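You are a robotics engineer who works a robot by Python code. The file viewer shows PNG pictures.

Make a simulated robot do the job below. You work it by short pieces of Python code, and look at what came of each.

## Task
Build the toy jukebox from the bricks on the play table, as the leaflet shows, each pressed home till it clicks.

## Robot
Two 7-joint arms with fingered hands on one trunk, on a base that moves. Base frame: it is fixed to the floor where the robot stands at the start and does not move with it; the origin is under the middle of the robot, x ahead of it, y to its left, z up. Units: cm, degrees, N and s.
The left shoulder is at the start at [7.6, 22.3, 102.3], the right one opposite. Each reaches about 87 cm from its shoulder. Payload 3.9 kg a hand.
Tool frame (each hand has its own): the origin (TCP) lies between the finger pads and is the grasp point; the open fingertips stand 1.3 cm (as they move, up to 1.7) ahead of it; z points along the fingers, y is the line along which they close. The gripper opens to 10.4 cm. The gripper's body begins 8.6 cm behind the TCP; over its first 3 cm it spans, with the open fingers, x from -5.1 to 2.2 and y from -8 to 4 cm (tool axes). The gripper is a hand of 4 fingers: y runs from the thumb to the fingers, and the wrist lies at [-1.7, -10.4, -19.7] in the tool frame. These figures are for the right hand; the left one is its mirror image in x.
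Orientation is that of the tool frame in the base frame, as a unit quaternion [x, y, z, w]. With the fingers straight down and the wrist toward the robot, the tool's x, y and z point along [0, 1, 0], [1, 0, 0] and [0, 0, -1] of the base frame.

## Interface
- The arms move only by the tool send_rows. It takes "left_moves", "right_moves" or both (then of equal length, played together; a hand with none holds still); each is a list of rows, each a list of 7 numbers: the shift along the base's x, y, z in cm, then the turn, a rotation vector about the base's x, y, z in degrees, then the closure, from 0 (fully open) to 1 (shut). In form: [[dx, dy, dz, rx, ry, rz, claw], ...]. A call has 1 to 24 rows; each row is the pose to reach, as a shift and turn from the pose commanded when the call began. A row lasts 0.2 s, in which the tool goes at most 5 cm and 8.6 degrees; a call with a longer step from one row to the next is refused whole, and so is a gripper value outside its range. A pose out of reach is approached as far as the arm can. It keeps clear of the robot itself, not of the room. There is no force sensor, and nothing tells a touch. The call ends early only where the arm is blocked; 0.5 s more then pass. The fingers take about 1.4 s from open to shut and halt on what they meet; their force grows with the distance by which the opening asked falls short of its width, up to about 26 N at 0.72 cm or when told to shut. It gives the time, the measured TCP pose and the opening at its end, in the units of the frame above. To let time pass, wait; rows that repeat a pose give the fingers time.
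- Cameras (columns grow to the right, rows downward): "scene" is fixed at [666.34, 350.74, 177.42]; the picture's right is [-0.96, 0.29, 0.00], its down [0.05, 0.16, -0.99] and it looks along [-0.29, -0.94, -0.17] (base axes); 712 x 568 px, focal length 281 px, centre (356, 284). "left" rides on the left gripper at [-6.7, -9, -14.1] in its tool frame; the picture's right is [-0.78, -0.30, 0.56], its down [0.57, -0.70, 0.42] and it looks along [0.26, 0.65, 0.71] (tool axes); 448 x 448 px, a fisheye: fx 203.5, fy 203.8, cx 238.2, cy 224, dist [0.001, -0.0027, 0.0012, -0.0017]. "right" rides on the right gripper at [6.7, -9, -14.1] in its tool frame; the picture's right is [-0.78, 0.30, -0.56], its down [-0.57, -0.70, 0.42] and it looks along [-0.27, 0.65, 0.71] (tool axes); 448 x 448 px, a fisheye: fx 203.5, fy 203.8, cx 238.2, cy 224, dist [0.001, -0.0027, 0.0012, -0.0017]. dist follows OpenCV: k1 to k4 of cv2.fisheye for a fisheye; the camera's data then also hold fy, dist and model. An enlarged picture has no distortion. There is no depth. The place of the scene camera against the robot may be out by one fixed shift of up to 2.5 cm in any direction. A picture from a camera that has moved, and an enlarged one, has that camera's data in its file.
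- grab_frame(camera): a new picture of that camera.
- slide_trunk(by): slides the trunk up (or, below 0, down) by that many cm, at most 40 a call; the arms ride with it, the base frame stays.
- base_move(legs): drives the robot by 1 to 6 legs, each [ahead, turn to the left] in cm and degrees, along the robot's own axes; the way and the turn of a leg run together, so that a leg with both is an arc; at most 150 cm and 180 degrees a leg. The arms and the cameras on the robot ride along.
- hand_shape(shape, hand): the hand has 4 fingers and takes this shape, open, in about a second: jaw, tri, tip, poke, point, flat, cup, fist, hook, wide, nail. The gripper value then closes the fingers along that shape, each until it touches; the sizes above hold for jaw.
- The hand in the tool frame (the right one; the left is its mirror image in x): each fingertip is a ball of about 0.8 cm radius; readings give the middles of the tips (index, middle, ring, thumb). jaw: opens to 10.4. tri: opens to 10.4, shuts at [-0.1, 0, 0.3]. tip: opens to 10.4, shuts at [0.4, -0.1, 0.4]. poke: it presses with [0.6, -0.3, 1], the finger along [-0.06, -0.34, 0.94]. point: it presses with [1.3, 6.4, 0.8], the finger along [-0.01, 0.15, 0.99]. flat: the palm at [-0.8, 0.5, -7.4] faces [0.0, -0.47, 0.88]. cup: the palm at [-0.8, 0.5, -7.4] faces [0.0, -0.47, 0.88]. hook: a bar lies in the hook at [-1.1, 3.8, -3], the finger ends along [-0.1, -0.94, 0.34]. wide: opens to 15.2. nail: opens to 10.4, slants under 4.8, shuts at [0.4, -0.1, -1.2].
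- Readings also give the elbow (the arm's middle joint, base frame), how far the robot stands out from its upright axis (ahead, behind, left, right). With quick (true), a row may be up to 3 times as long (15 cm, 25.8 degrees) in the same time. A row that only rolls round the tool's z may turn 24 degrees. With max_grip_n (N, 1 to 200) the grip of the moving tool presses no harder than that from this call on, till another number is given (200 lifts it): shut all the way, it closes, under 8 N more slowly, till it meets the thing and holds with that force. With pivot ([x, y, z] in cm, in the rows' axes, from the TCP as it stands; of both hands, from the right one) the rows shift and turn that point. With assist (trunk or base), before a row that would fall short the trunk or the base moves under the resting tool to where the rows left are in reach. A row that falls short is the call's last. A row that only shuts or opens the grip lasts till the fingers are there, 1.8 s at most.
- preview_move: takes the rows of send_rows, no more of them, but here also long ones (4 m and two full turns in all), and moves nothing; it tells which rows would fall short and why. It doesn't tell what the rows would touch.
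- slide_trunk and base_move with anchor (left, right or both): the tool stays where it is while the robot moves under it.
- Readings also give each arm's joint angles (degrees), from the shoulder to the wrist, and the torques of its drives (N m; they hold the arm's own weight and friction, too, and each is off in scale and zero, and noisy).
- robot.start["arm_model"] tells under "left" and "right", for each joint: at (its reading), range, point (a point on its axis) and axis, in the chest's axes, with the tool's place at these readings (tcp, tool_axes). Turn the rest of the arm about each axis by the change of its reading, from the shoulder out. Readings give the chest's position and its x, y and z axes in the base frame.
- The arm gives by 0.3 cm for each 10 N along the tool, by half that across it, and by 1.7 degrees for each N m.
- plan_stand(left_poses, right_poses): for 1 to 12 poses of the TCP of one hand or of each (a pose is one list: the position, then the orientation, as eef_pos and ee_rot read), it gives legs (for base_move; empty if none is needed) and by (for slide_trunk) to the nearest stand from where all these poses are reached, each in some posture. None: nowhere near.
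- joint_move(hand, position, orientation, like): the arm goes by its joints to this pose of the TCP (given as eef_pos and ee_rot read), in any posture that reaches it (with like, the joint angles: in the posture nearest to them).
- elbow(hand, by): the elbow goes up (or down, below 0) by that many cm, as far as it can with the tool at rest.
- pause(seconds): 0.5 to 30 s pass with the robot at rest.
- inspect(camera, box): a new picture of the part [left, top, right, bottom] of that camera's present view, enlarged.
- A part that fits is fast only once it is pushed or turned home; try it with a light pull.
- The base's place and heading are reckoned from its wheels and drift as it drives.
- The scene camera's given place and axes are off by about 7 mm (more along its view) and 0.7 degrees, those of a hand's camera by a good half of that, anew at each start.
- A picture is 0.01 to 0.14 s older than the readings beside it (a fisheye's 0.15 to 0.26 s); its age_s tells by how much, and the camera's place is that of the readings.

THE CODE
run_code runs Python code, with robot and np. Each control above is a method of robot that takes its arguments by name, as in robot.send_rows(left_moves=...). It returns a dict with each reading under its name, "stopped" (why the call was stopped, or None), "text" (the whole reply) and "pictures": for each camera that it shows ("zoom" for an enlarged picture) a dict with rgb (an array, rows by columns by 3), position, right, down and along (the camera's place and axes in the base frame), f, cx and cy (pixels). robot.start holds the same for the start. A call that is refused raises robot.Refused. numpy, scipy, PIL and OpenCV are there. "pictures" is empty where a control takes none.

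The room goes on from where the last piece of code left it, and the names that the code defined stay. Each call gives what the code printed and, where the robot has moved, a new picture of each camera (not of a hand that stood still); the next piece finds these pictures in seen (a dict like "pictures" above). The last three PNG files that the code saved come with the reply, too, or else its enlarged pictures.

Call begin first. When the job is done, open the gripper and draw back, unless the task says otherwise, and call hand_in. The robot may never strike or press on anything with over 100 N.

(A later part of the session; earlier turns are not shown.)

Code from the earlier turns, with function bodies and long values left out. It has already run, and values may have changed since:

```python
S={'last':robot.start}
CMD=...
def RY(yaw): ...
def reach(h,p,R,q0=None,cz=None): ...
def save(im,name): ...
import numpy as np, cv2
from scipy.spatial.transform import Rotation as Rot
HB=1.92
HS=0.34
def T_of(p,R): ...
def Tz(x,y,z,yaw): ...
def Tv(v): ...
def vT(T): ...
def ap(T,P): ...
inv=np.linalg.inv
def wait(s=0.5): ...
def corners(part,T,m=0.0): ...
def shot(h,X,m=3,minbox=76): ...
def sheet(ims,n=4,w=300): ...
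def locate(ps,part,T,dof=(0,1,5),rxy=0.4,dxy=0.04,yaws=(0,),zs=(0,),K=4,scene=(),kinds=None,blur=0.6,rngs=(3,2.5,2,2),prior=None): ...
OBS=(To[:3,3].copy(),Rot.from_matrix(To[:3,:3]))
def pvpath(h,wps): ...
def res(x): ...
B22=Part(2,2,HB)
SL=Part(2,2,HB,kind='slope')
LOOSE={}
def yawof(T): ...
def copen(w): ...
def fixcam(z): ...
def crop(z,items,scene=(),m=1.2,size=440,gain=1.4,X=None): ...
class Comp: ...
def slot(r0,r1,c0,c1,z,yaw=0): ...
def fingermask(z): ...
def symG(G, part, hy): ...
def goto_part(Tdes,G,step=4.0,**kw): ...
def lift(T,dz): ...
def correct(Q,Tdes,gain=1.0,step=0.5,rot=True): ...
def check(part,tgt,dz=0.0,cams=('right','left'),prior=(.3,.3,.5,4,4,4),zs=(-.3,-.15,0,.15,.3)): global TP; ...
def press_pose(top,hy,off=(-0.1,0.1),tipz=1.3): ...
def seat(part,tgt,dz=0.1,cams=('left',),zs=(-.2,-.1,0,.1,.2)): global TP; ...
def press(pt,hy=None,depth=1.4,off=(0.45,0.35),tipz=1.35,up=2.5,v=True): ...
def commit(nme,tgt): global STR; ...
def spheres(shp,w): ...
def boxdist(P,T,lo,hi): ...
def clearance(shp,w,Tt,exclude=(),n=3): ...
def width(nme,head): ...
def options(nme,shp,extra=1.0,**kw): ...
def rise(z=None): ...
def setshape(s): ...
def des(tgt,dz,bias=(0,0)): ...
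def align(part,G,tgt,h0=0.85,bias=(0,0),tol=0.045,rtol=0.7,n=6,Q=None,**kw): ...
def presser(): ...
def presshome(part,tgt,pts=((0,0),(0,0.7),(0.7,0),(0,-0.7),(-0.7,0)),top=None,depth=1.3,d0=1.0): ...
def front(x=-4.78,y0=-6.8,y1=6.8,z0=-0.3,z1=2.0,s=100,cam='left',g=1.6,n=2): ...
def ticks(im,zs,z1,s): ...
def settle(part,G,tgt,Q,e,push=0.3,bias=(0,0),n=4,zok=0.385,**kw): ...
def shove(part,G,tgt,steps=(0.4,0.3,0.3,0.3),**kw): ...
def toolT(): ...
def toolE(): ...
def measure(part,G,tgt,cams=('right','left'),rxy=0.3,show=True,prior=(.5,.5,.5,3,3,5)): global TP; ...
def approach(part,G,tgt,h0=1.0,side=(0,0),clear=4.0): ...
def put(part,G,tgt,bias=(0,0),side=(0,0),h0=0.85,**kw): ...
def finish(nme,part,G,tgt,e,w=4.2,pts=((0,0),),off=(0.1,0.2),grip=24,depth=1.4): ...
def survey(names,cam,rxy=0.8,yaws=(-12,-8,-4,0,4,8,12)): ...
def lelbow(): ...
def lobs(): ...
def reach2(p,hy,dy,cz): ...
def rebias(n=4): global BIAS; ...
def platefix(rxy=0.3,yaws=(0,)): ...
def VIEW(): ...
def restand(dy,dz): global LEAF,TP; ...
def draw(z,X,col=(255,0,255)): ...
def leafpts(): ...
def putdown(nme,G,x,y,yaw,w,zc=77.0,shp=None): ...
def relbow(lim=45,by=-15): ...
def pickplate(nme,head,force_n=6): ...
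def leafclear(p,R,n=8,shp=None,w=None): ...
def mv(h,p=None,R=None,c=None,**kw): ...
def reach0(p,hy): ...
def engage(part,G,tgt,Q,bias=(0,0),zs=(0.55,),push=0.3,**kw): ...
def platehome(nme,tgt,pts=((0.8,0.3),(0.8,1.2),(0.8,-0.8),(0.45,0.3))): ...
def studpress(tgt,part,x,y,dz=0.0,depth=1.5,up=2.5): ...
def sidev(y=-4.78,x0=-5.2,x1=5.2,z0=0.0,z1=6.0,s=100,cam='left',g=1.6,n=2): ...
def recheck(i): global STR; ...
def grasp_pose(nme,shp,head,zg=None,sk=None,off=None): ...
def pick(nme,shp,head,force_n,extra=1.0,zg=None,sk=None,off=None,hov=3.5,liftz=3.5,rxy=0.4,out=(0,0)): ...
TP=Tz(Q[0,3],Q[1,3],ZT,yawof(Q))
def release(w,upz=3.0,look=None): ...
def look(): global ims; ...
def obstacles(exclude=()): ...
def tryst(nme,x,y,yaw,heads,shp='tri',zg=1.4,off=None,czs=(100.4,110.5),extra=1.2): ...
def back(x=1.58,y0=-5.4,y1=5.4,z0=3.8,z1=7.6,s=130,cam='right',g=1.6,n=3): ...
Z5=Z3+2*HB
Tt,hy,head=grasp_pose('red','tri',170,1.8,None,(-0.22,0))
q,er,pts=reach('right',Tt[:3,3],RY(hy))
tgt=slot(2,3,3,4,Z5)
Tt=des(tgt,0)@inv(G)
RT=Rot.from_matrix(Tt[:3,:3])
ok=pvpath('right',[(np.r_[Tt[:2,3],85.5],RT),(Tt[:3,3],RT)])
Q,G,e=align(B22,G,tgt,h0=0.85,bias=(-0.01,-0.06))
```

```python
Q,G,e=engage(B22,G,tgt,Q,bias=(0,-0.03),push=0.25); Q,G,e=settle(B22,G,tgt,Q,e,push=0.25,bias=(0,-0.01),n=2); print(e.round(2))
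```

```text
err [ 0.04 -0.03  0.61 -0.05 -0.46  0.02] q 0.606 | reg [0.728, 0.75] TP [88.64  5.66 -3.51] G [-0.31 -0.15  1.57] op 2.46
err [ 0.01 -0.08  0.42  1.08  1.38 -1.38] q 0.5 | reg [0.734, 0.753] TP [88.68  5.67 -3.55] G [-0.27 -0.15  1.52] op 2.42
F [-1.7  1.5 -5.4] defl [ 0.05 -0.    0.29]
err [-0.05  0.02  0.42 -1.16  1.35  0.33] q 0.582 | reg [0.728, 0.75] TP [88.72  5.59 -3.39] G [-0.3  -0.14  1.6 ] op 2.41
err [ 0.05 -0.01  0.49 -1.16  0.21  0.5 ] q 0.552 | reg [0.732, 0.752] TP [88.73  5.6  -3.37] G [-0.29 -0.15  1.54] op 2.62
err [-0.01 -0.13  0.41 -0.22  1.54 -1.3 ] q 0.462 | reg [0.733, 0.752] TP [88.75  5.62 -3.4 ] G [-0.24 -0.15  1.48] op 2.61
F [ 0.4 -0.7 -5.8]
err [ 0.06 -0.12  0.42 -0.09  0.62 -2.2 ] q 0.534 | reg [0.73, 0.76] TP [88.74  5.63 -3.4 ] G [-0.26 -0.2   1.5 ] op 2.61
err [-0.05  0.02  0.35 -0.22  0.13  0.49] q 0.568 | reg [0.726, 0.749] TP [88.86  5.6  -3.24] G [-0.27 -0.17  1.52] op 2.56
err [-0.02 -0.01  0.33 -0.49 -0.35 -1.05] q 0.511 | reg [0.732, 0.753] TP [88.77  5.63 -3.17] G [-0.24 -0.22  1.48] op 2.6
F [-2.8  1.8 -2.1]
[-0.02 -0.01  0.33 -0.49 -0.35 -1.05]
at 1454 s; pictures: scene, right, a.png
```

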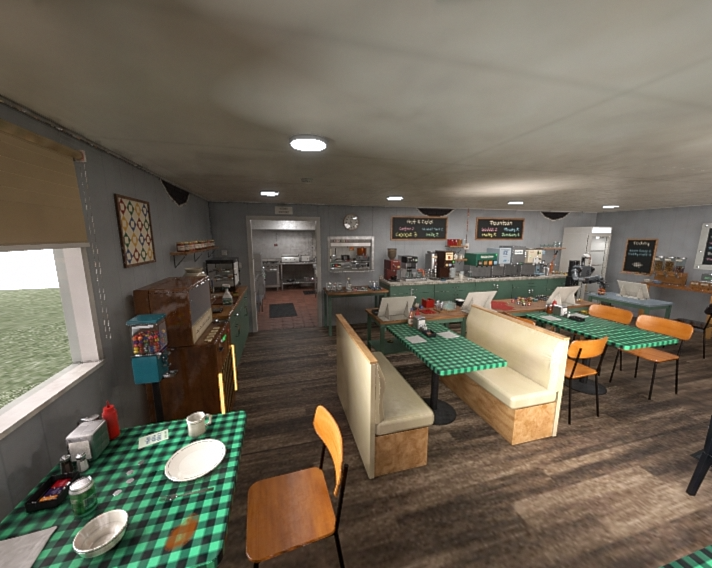

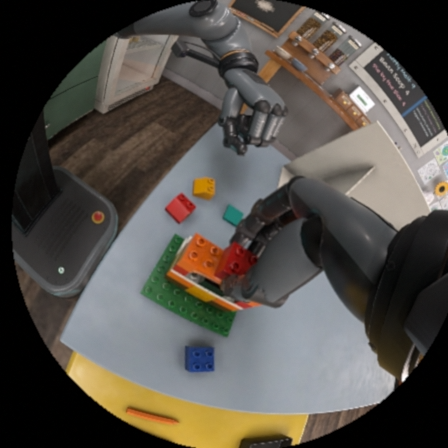

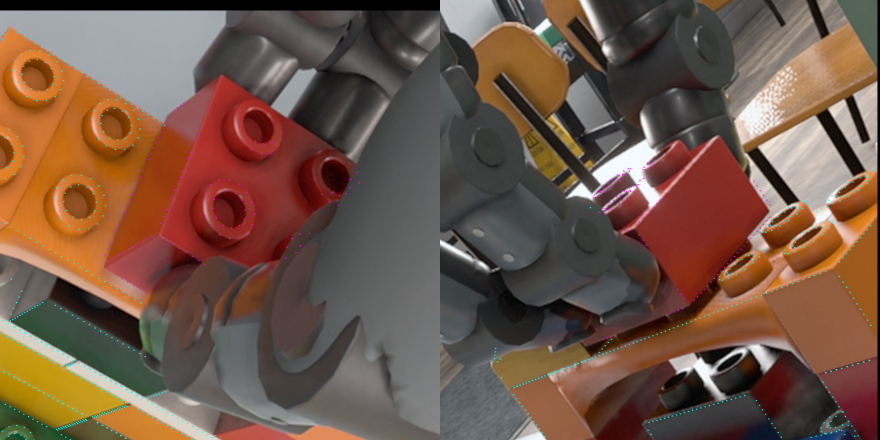

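```python
mv('right',c=1.0,max_grip_n=22)
Q,G,e=shove(B22,G,tgt,steps=(0.35,0.3,0.25,0.25))
```

```text
err [-0.07  0.    0.29  0.46  0.54  0.83] q 0.509 | reg [0.726, 0.77] TP [88.77  5.7  -3.  ] G [-0.29 -0.17  1.43] op 2.39
   F [ 0.4  1.  -5.1] defl [-0.02  0.12  0.43]
err [-0.04  0.01  0.06  0.75  0.32  0.67] q 0.598 | reg [0.729, 0.765] TP [88.76  5.66 -2.91] G [-0.29 -0.21  1.39] op 2.4
   F [-0.6  2.  -6. ] defl [0.01 0.08 0.56]
err [-0.    0.01  0.03  0.45  0.03  0.2 ] q 0.597 | reg [0.733, 0.774] TP [88.67  5.6  -2.83] G [-0.28 -0.24  1.36] op 2.39
   F [-1.9  1.2 -9. ] defl [0.01 0.09 0.76]
at 1458 s; pictures: scene, right, a.png
```

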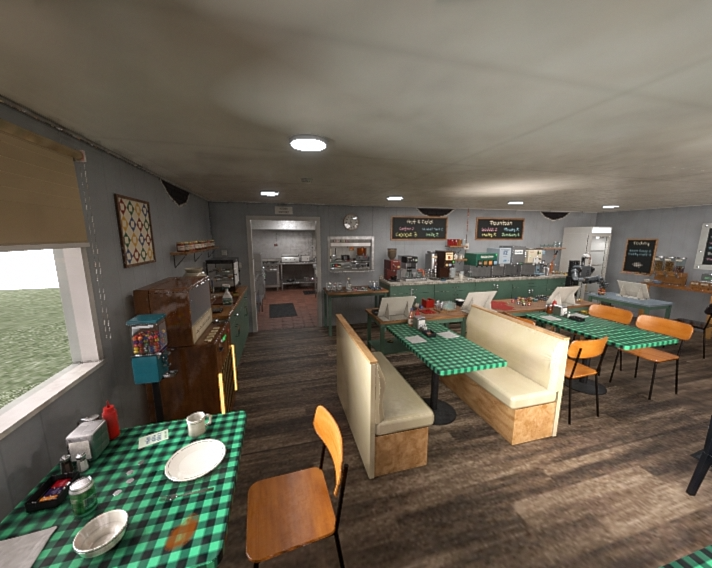

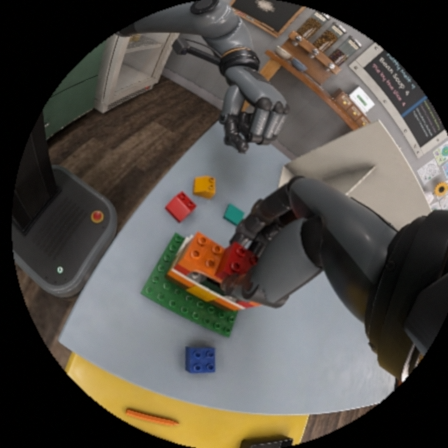

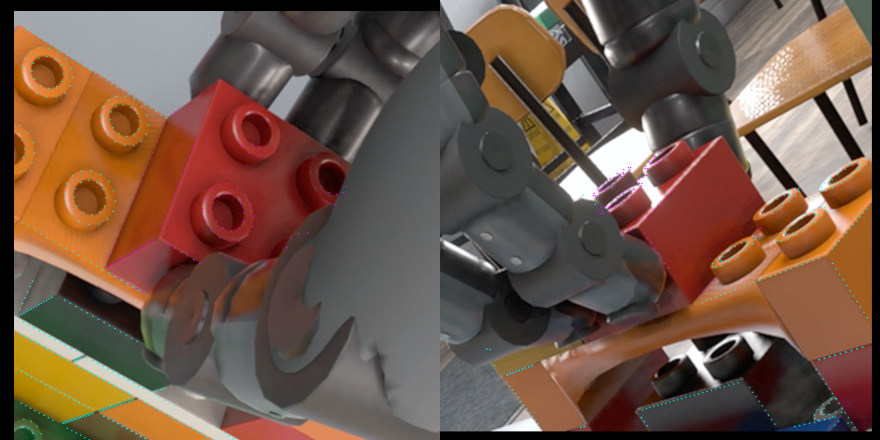

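```python
release(4.3,upz=3.5); presser()
Q,e=check(B22,tgt,0.03,zs=(-.1,0,.1,.2))
assert np.abs(e[:2]).max()<0.1 and e[2]<0.3
press(ap(TP,tgt[:3,3]+[0,0,HB+HS]),depth=1.45,off=(0.1,0.2),up=3.0)
wait(); Q,e=check(B22,tgt,0.03,zs=(-.1,0,.1)); save(sheet(S['ims'],2,500),'a.png')
save(ticks(front(x=-1.58,y0=-5.4,y1=5.4,z0=6.4,z1=11.6,s=130,n=2),[7.02,8.94,10.86],11.6,130),'b.png')
```

```text
opened 4.36
check [-0.01  0.01  0.02  0.08 -0.28  0.14] q 0.538 | reg [0.711, 0.751] TP [88.75  5.69 -2.83]
  press defl [ 0.02 -0.01  1.09] F [ -2.9   1.5 -19.9]
check [-0.    0.01  0.01  0.19 -0.04  0.29] q 0.614 | reg [0.725, 0.756] TP [88.63  5.7  -2.9 ]
at 1471 s; pictures: scene, right, a.png, b.png
```

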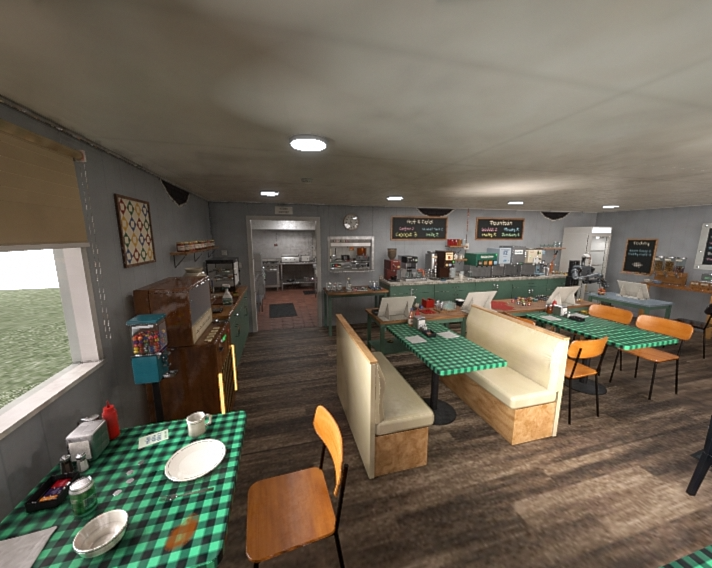

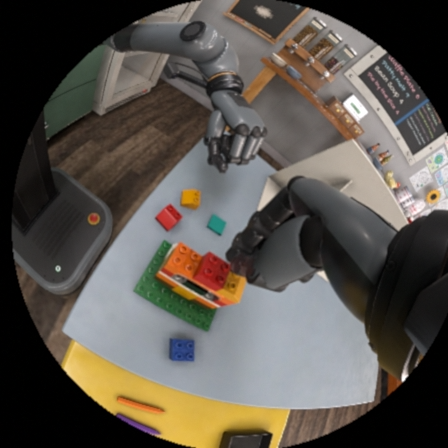

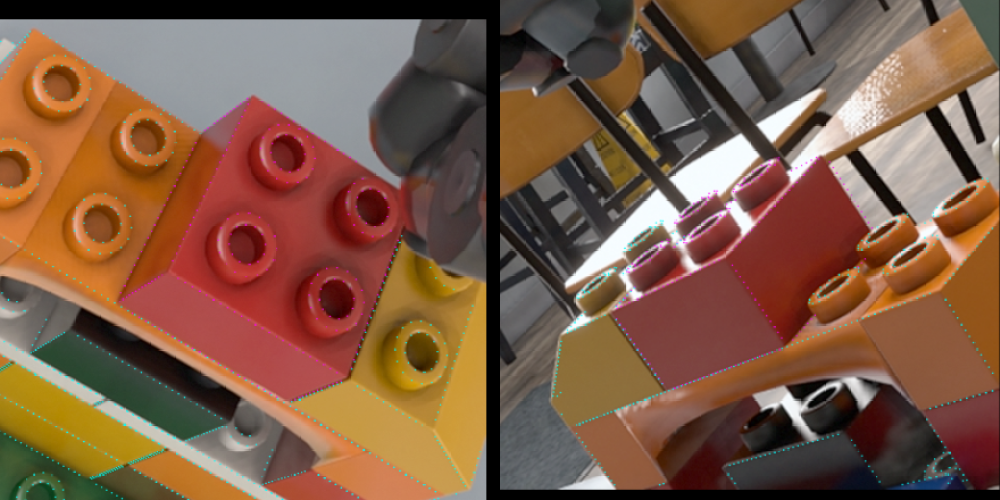

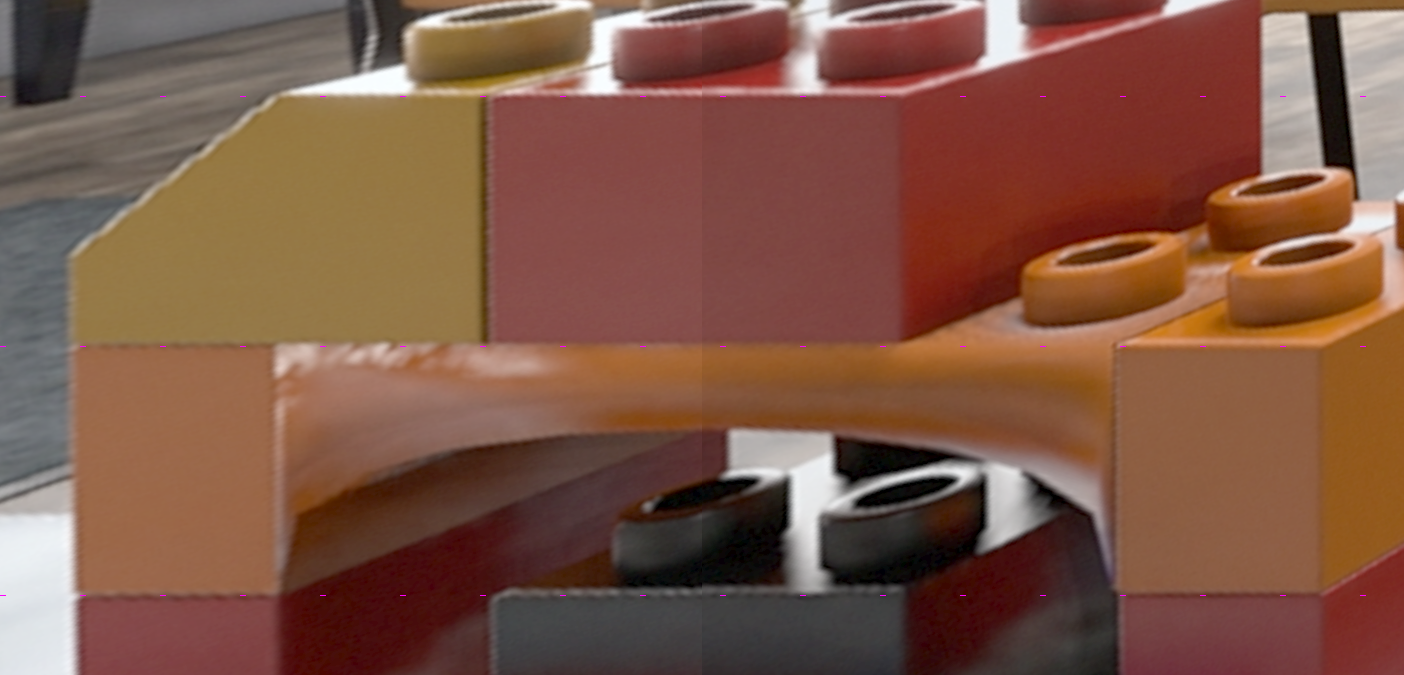

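```python
commit('red',tgt)
lelbow(); mv('left',[48,2,80],OBS[1]); lelbow()
rise(); mv('right',[76,2,85.5],RY(185),c=copen(4.2),step=2.5,max_grip_n=200)
mv('right',[73,1.5,78],RY(200),step=2); wait()
survey(['s1','rs','teal'],'right',rxy=0.8)
Tt,hy,head=grasp_pose('s1','tri',202,1.38,None,(-0.1,0)); print(clearance('tri',4.2,Tt,['s1'],n=4))
```

```text
s1 [73.79 -0.11 21.82] {'n': 243, 'med': 0.35, 'inl': 0.96, 'q': 0.764}
rs [79.87 -1.59 73.46] {'n': 209, 'med': 0.56, 'inl': 0.77, 'q': 0.605}
teal [75.04  6.8  -0.4 ] {'n': 141, 'med': 0.24, 'inl': 0.99, 'q': 0.69}
[('rs', 1.01), ('rss', 1.25), ('teal', 3.46), ('B19', 5.14)]
at 1478 s; pictures: scene, right, left, a.png
```

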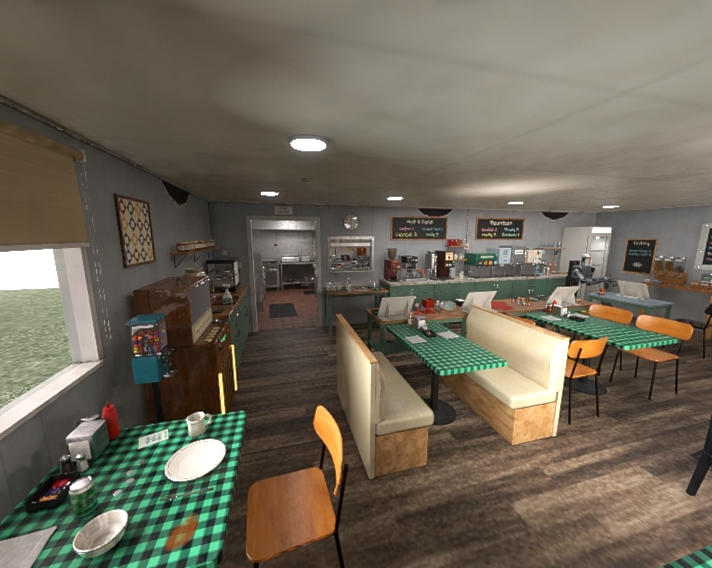

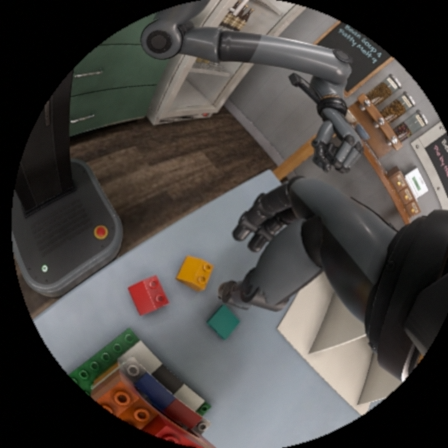

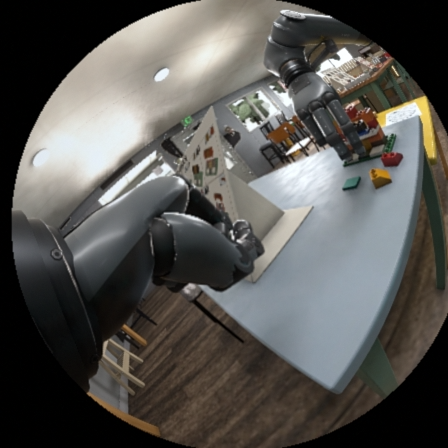

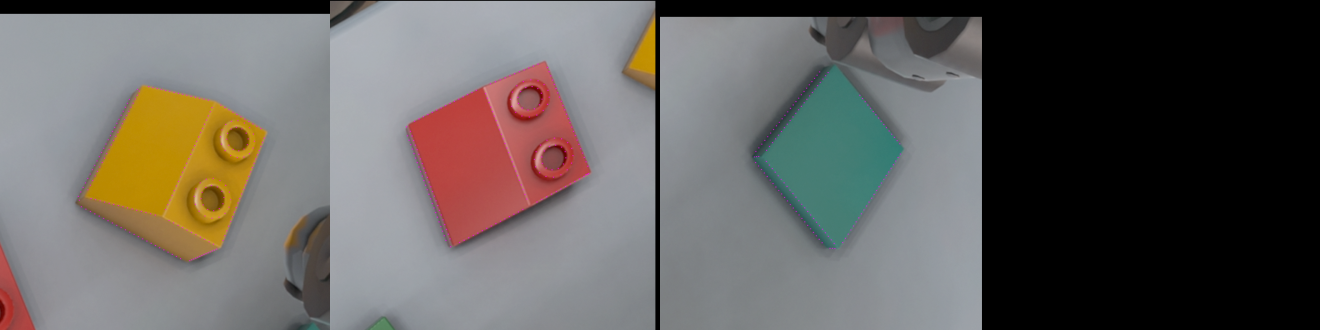

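```python
print(S['last']['right_elbow'])
SAFE=77
G=pick('s1','tri',202,8,extra=1.0,zg=1.4,off=(-0.08,0))
SAFE=85.5
print(S['last']['right_fingertips'],S['last']['right_joint angles'])
```

```text
[112.3, -11.92, 94.06]
clear [('rs', 1.04), ('rss', 1.28), ('teal', 3.45)]
s1 [73.74 -0.15 21.76] {'n': 196, 'med': 0.15, 'inl': 0.94, 'q': 0.734} [43.7, 27.0, -57.4, 105.3, 76.2, -71.8, -41.7] 4.31
 low fix [-0.05 -0.   -0.02] 0.656
 shut 2.8
 held 2.45 G [-0.23  0.06  1.3 ] tilt [0.8 3.4] yaw 19.2 {'n': 80, 'med': 0.09, 'inl': 0.93, 'q': 0.16}
Traceback (most recent call last):
  File "code178", line 3, in <module>
    G=pick('s1','tri',202,8,extra=1.0,zg=1.4,off=(-0.08,0))
  File "code104", line 23, in pick
    if info['q']<0.3: raise Halt('not held?')
                      ^^^^^^^^^^^^^^^^^^^^^^^
Halt: not held?
at 1486 s; pictures: scene, right, a.png
```

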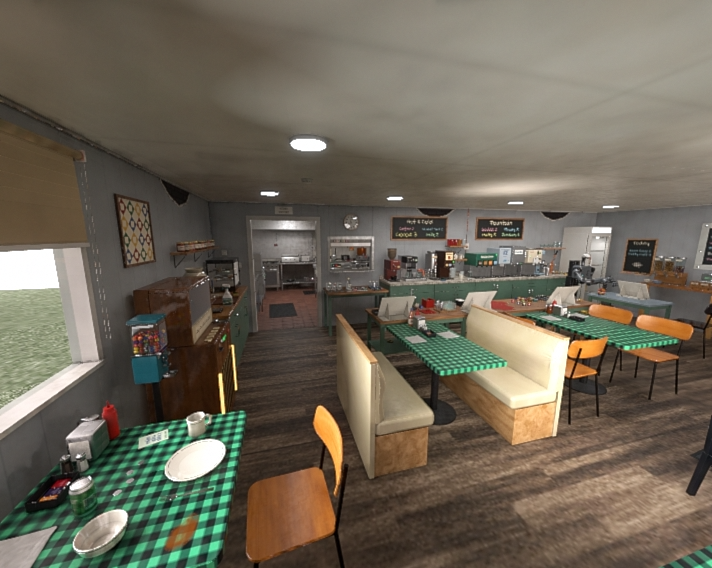

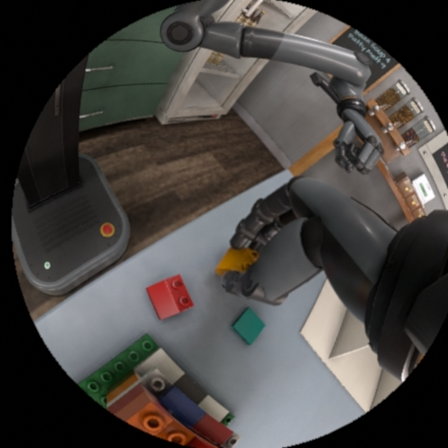

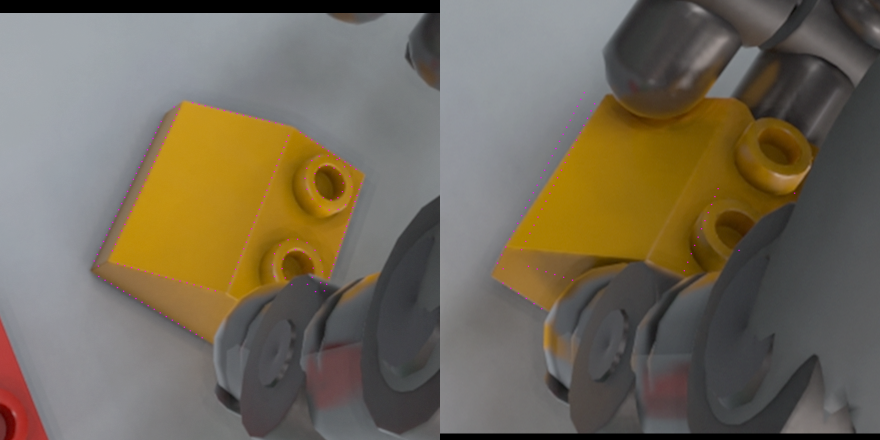

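```python
SAFE=85.5
print(S['last']['right_fingertips'],S['last']['right_opening'])
G0=np.eye(4); Tt,hy,head=grasp_pose('s1','tri',202,1.4,None,(-0.08,0)); G0=inv(Tt)@LOOSE['s1'][1]
z=fingermask(fixcam(shot('right',corners(SL,toolT()@G0,0.5),minbox=60))); res=[]
for rx in (-15,0,15):
    for ry in (-25,-12,0,12,25):
        Gi=G0@T_of([0,0,1],Rot.identity())@Tv([0,0,0,rx,ry,0])@T_of([0,0,-1],Rot.identity())
        Q,info=locate([z],SL,z['tool']@Gi,dof=range(6),rxy=0.3,dxy=0.08,yaws=(-6,0,6),K=2,prior=(.5,.5,.5,20,20,20),rngs=(8,5,3,2))
        res.append((info['q'],Q))
res.sort(key=lambda t:-t[0]); print([round(r[0],2) for r in res]); Q=res[0][1]
print(vT(Tz(0,0,0,-yawof(Q))@T_of([0,0,0],Rot.from_matrix(Q[:3,:3]))).round(1),Q[:3,3].round(2),yawof(Q),ap(Q,[[x,y,0] for x in(-1.58,1.58) for y in (-1.58,1.58)])[:,2].round(2),CMD['right']['p'])
save(crop(z,[(SL,Q)]),'a.png')
```

```text
[[0.8, 1.76, 0.34], [-1.05, 2.0, 0.42], [-3.02, -0.44, -6.6], [0.09, -2.03, 0.23]] 2.45
[0.74, 0.72, 0.72, 0.66, 0.65, 0.61, 0.5, 0.48, 0.4, 0.4, 0.4, 0.36, 0.32, 0.25, 0.23]
[ 0.   0.   0.  15.7 26.7 -3.8] [74.79 -0.12 75.83] 19.57576812356827 [76.15 76.93 74.72 75.5 ] [73.696 -0.145 74.946]
at 1486 s; pictures: a.png
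```

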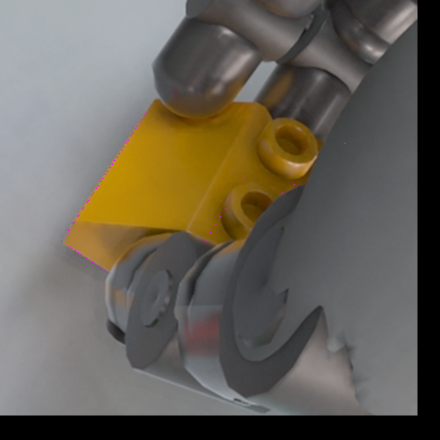

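```python
zl=fixcam(shot('left',corners(SL,toolT()@G0,0.8),minbox=50)); res=[]
for rx in (0,10,20):
    for ry in (-20,-10,0,10):
        Gi=G0@T_of([0,0,1],Rot.identity())@Tv([0,0,0,rx,ry,0])@T_of([0,0,-1],Rot.identity())
        Q,info=locate([z],SL,z['tool']@Gi,dof=range(6),rxy=0.2,dxy=0.08,yaws=(-6,0,6),K=2,prior=(.1,.1,.1,10,10,10),rngs=(6,4,3,2))
        res.append((info['q'],Q))
res.sort(key=lambda t:-t[0])
for q_,Q in res[:5]: print(round(q_,2),vT(Tz(0,0,0,-yawof(Q))@T_of([0,0,0],Rot.from_matrix(Q[:3,:3])))[3:].round(1),Q[:3,3].round(2),round(yawof(Q),1),ap(Q,[[x,y,0] for x in(-1.58,1.58) for y in (-1.58,1.58)])[:,2].round(2))
Q=res[0][1]
save(sheet([crop(z,[(SL,Q)]),crop(zl,[(SL,Q)],m=1.8)],2,560),'a.png')
```

```text
0.8 [19.1 -6.   1. ] [73.51  0.32 73.28] 10.4 [72.6  73.63 72.94 73.97]
0.73 [18.8 -6.2  1. ] [73.73  0.27 73.65] 10.6 [72.98 73.99 73.32 74.33]
0.66 [14.3 -7.   0.9] [74.65  0.05 75.04] 10.3 [74.46 75.23 74.85 75.62]
0.65 [14.4 -7.2  0.9] [74.4   0.11 74.62] 10.3 [74.04 74.82 74.43 75.21]
0.58 [14.5  9.6 -1.2] [73.54  0.2  73.57] 14.6 [73.45 74.23 72.91 73.7 ]
at 1486 s; pictures: a.png
```

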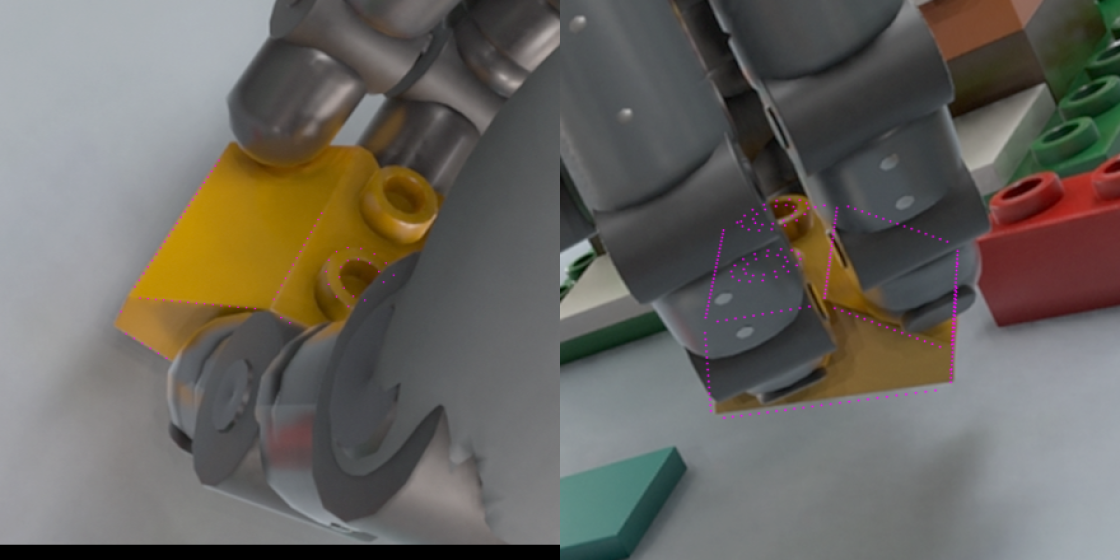

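```python
mv('right',CMD['right']['p']+[0,0,-2.3],step=0.6); mv('right',c=1.0,max_grip_n=3)
mv('right',CMD['right']['p']+[0,0,-0.85],step=0.15); wait()
mv('right',c=copen(4.2)); wait(); print(S['last']['right_opening'])
mv('right',CMD['right']['p']+[0,0,4.2],step=0.7); wait()
survey(['s1','rs'],'right',rxy=0.8,yaws=(-16,-12,-8,-4,0,4))
```

```text
4.15
s1 [73.4   0.23  7.98] {'n': 186, 'med': 0.4, 'inl': 0.91, 'q': 0.626}
rs [79.76 -1.58 73.48] {'n': 208, 'med': 0.37, 'inl': 0.86, 'q': 0.669}
at 1494 s; pictures: scene, right, a.png
```

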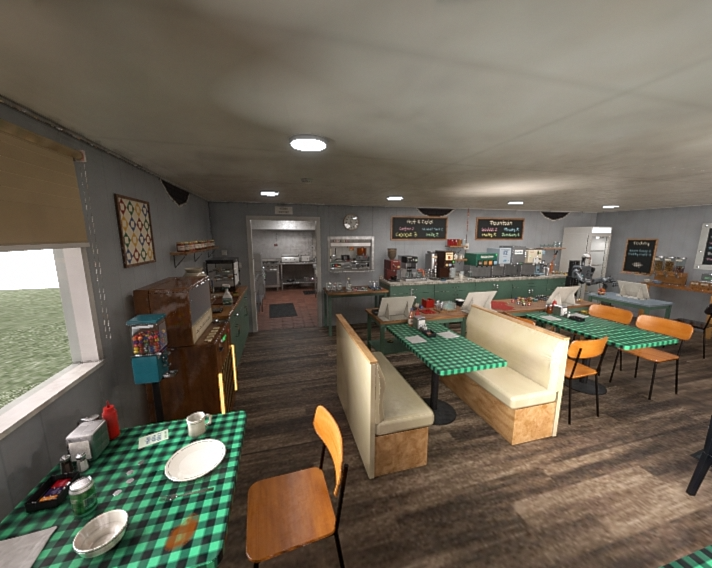

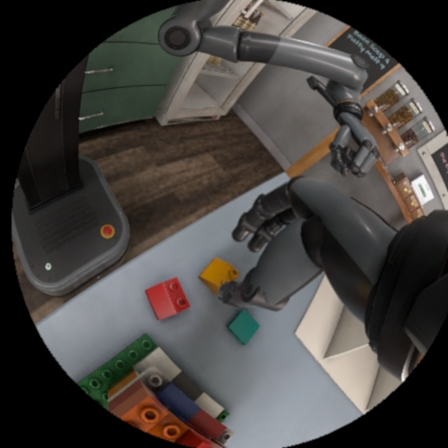

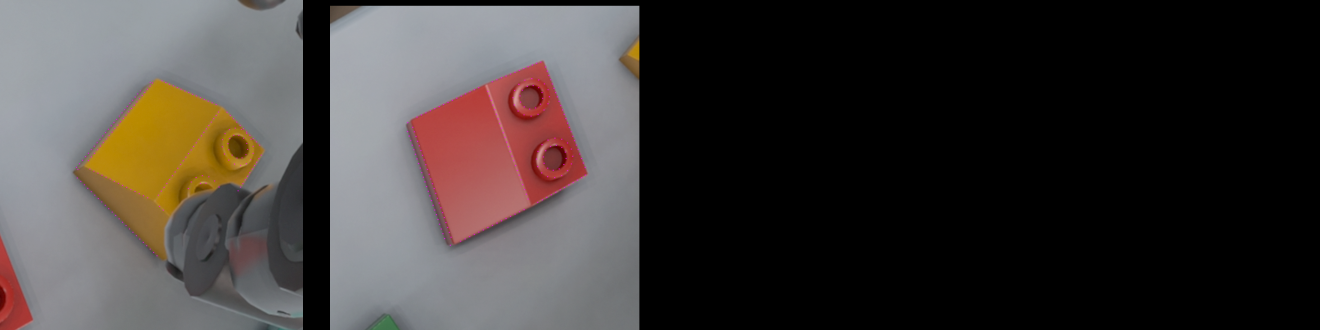

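```python
SAFE=75
G=pick('s1','tri',188,8,extra=1.0,zg=1.36,off=(0.24,0))
SAFE=85.5
print(S['last']['right_fingertips'],S['last']['right_joint angles'])
```

```text
clear [('rs', 1.04), ('rss', 1.21), ('teal', 3.49)]
s1 [73.42  0.19  7.86] {'n': 208, 'med': 0.3, 'inl': 0.9, 'q': 0.674} [40.5, 27.9, -57.6, 108.8, 66.5, -67.3, -27.1] 4.15
 low fix [ 0.09 -0.01  0.01] 0.648
 shut 2.58
 held 2.58 G [ 0.36 -0.32  0.93] tilt [1.4 1.3] yaw 9.2 {'n': 158, 'med': 0.1, 'inl': 0.97, 'q': 0.744}
[[0.82, 1.87, 0.43], [-1.1, 1.9, 0.45], [-2.92, -0.62, -6.42], [0.01, -2.42, 0.39]] [40.4, 28.0, -57.7, 108.9, 66.4, -67.2, -27.1]
at 1501 s; pictures: scene, right, a.png
```

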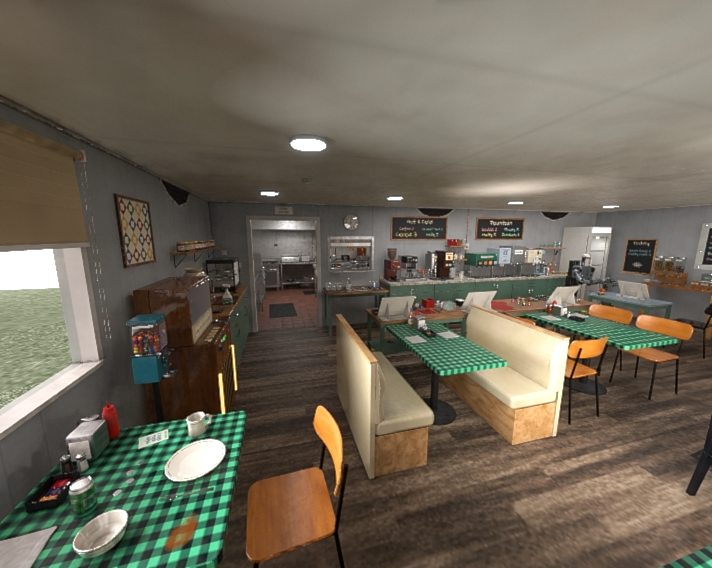

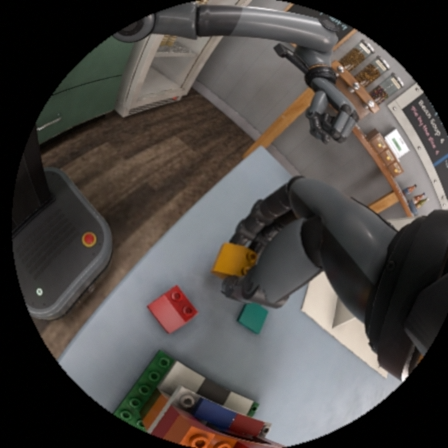

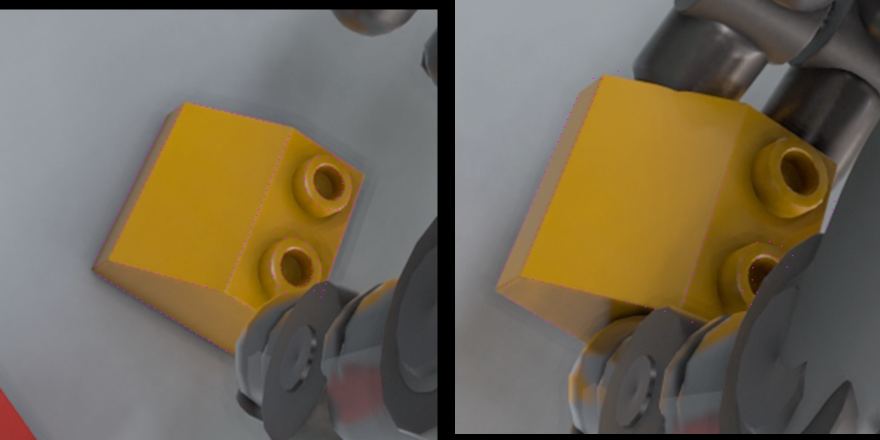

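```python
G[:3,3]=[0.29,-0.2,1.15]; tgt=slot(2,3,5,6,Z5)
Tt=des(tgt,0)@inv(G); RT=Rot.from_matrix(Tt[:3,:3]); print(Tt[:3,3].round(1),np.degrees(np.arctan2(Tt[1,1],Tt[0,1])),clearance('tri',4.2,Tt,['s1'],n=4))
mv('right',[74,0,85],RY(180),step=1.8); relbow(lim=50,by=-8)
ok=pvpath('right',[(np.r_[Tt[:2,3],85],RT),(Tt[:3,3],RT)]); assert ok
G=approach(SL,G,tgt,side=(0,-0.45)); Q,G,e=align(SL,G,tgt,h0=0.85,bias=(0,-0.07)); save(sheet(S['ims'],2,500),'a.png'); print(S['last']['right_joint angles'])
```

```text
[88.3  2.8 80.1] 175.75166176012422 [('B17', 0.54), ('B17s', 0.62), ('B19', 0.62), ('B19s', 0.99)]
['every row is in reach']
err [ 0.17 -0.51  2.42 -2.26 -1.33 -1.67] q 0.596 | reg [0.709, 0.732] TP [88.71  5.7  -2.91] G [ 0.34 -0.3   1.16] op 2.45
err [-0.04 -0.4   1.36 -1.38  0.2   1.66] q 0.593 | reg [0.701, 0.738] TP [88.6   5.66 -2.84] G [ 0.32 -0.28  1.11] op 2.55
err [ 0.01 -0.16  0.9   1.94 -0.68 -0.94] q 0.596 | reg [0.713, 0.74] TP [88.66  5.69 -3.  ] G [ 0.33 -0.29  1.13] op 2.49
err [-0.06 -0.03  0.84 -0.3   0.51  0.03] q 0.578 | reg [0.716, 0.746] TP [88.76  5.67 -2.96] G [ 0.33 -0.28  1.13] op 2.49
[29.6, 48.8, -37.9, 124.2, 76.7, -71.5, -27.0]
at 1513 s; pictures: scene, right, left, a.png
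```

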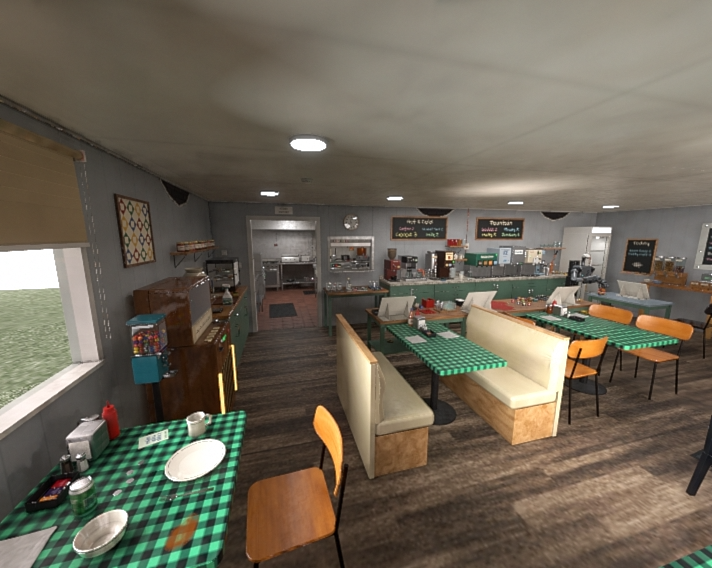

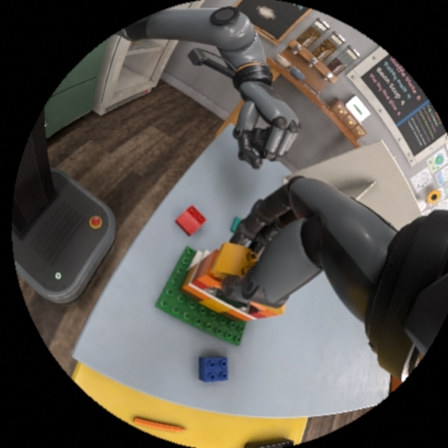

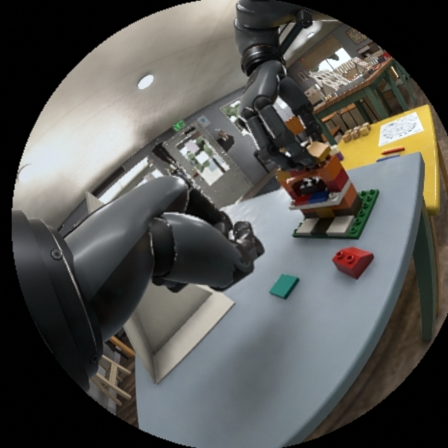

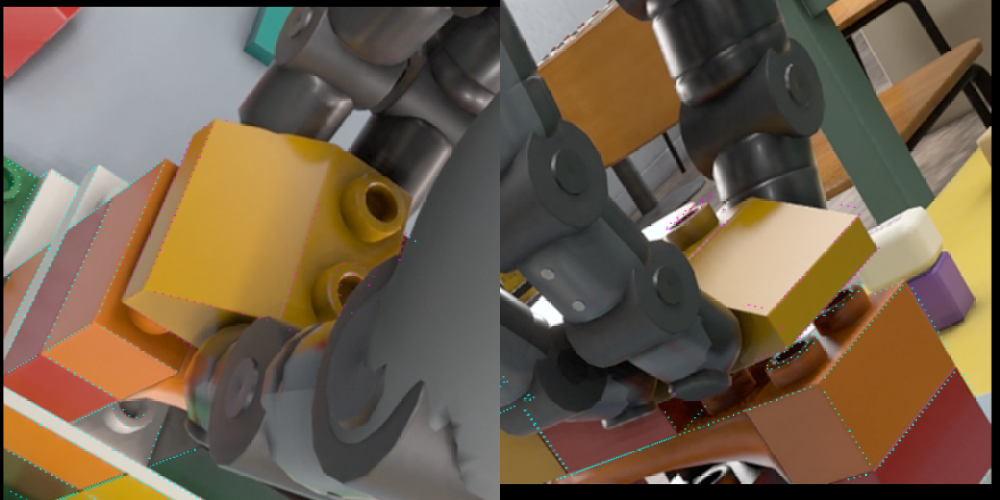

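```python
Q,G,e=engage(SL,G,tgt,Q,bias=(0,-0.02),push=0.25); print(e.round(2))
if not (e[2]<0.385): Q,G,e=settle(SL,G,tgt,Q,e,push=0.25,bias=(0,-0.0),n=2); print(e.round(2))
```

```text
err [-0.06 -0.    0.55 -0.26  0.5  -0.03] q 0.642 | reg [0.717, 0.744] TP [88.72  5.74 -3.  ] G [ 0.32 -0.28  1.14] op 2.49
err [-0.07  0.    0.47 -0.07 -0.29 -0.04] q 0.585 | reg [0.711, 0.761] TP [88.79  5.67 -2.97] G [ 0.34 -0.26  1.04] op 2.53
F [-0.6  2.7 -7.2] defl [-0.04  0.06  0.18]
[-0.07  0.    0.47 -0.07 -0.29 -0.04]
err [-0.04 -0.01  0.48 -0.08 -0.22 -0.06] q 0.604 | reg [0.712, 0.761] TP [88.76  5.65 -2.99] G [ 0.33 -0.26  1.07] op 2.52
err [-0.04 -0.    0.48 -0.02 -0.32 -0.02] q 0.608 | reg [0.715, 0.76] TP [88.77  5.66 -2.98] G [ 0.33 -0.26  1.07] op 2.52
err [-0.04 -0.    0.48 -0.06 -0.19  0.03] q 0.59 | reg [0.716, 0.765] TP [88.73  5.72 -3.01] G [ 0.35 -0.26  1.02] op 2.53
F [-0.8  2.  -4.8]
err [ 0.05 -0.03  0.41 -0.03 -0.01 -0.12] q 0.576 | reg [0.717, 0.761] TP [88.7   5.7  -2.85] G [ 0.32 -0.25  1.08] op 2.49
err [ 0.07 -0.03  0.4  -0.36 -0.25 -0.26] q 0.575 | reg [0.717, 0.767] TP [88.68  5.72 -2.82] G [ 0.34 -0.27  1.08] op 2.49
err [ 0.04 -0.03  0.36 -0.86  0.25 -0.04] q 0.571 | reg [0.721, 0.762] TP [88.76  5.74 -2.83] G [ 0.34 -0.25  1.04] op 2.5
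F [-2.2  1.2 -3.4]
[ 0.04 -0.03  0.36 -0.86  0.25 -0.04]
at 1521 s; pictures: scene, right, a.png
```

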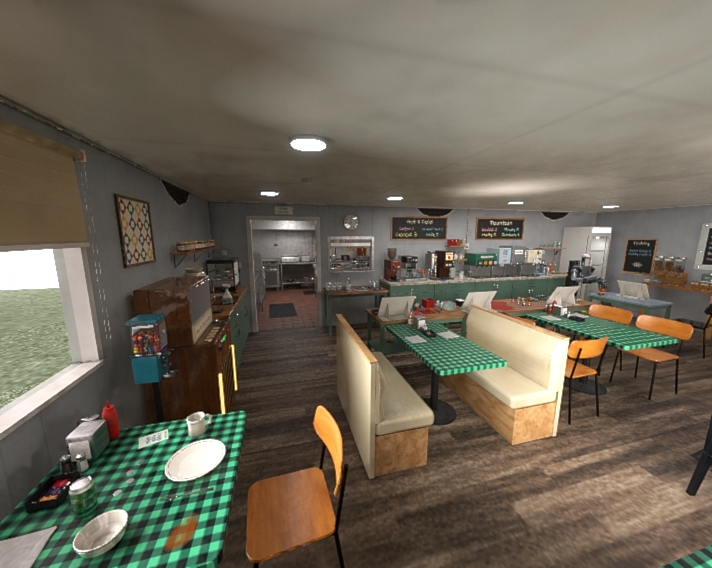

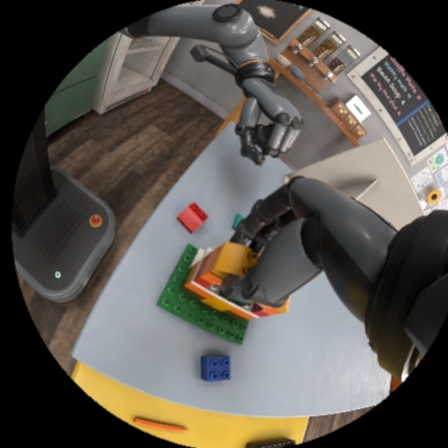

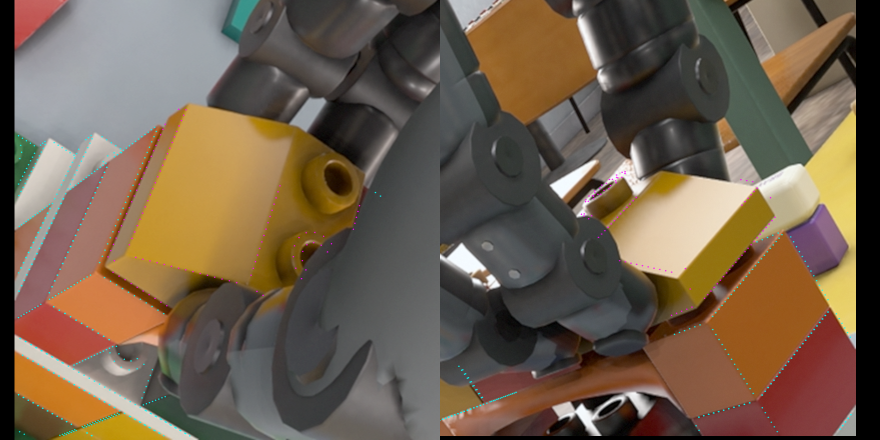

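```python
mv('right',c=1.0,max_grip_n=17)
Q,G,e=shove(SL,G,tgt,steps=(0.3,0.25,0.25))
```

```text
err [ 0.02 -0.02  0.27 -1.89  0.62  0.02] q 0.56 | reg [0.722, 0.762] TP [88.73  5.6  -2.87] G [ 0.35 -0.28  0.99] op 2.55
   F [-1.4  0.3 -3.7] defl [-0.06  0.05  0.45]
err [-0.02 -0.09  0.1  -1.94  1.17  1.59] q 0.528 | reg [0.706, 0.758] TP [88.76  5.65 -2.86] G [ 0.41 -0.26  0.96] op 2.51
   F [-2.1  0.8 -4.6] defl [ 0.03 -0.05  0.61]
err [ 0.02 -0.07  0.04 -1.34  0.06  0.28] q 0.507 | reg [0.714, 0.765] TP [88.73  5.75 -2.82] G [ 0.37 -0.29  0.95] op 2.52
   F [-0.2 -0.4 -7.4] defl [-0.02  0.02  0.57]
at 1525 s; pictures: scene, right, a.png
```

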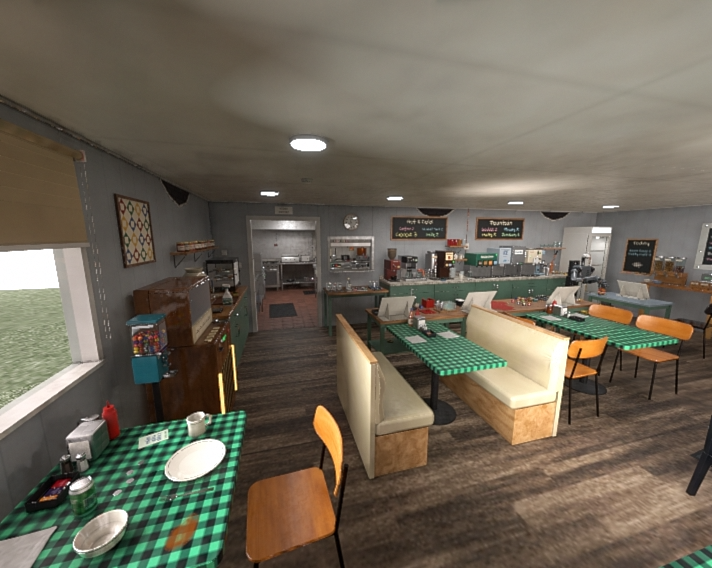

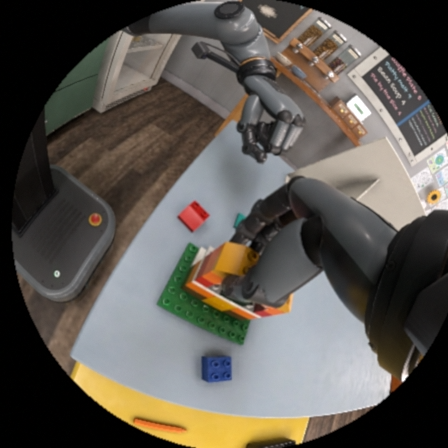

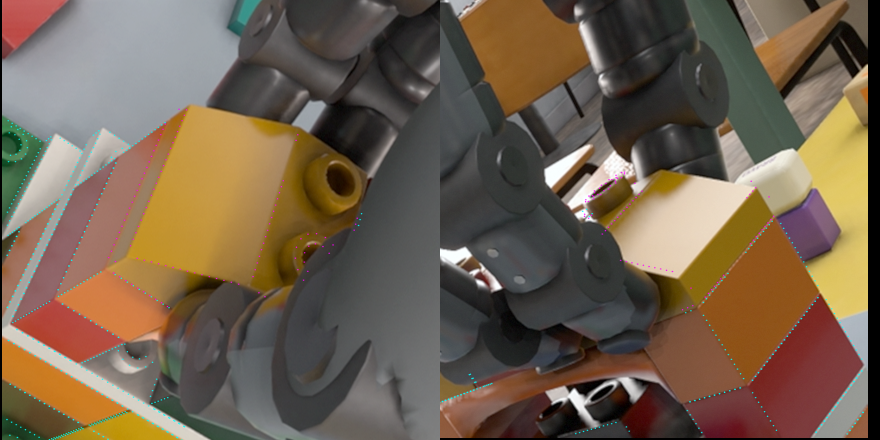

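```python
release(4.4,upz=4.0); presser(); tips=np.array(S['last']['right_fingertips']); print(tips.tolist())
Q,e=check(SL,tgt,0.03,zs=(-.1,0,.1,.2))
assert np.abs(e[:2]).max()<0.1 and e[2]<0.3
press(ap(TP,tgt[:3,3]+[0,-0.1,HB]),depth=1.4,off=(tips[1,0],tips[1,1]+0.1),tipz=1.25,up=3.5)
wait(); Q,e=check(SL,tgt,0.03,zs=(-.1,0,.1)); save(sheet(S['ims'],2,500),'a.png')
save(ticks(front(x=-1.58,y0=-5.4,y1=5.4,z0=6.4,z1=11.6,s=130,n=2),[7.02,8.94,10.86],11.6,130),'b.png')
save(ticks(sidev(x0=-2.2,x1=2.2,z0=6.4,z1=10.4,s=150,n=1),[7.02,8.94],10.4,150),'c.png')
```

```text
opened 4.37
[[0.74, 0.38, 0.45], [-1.13, 0.05, 0.24], [-2.99, -0.72, -5.94], [0.02, -0.34, 0.23]]
check [0.01 0.   0.   0.27 0.1  0.31] q 0.524 | reg [0.697, 0.738] TP [88.72  5.76 -2.87]
  press defl [-0.34 -0.03  0.75] F [  2.6   0.5 -16.7]
check [ 0.01  0.03  0.02 -0.24 -0.08  0.01] q 0.611 | reg [0.704, 0.735] TP [88.79  5.76 -2.25]
at 1538 s; pictures: scene, right, a.png, b.png, c.png
```

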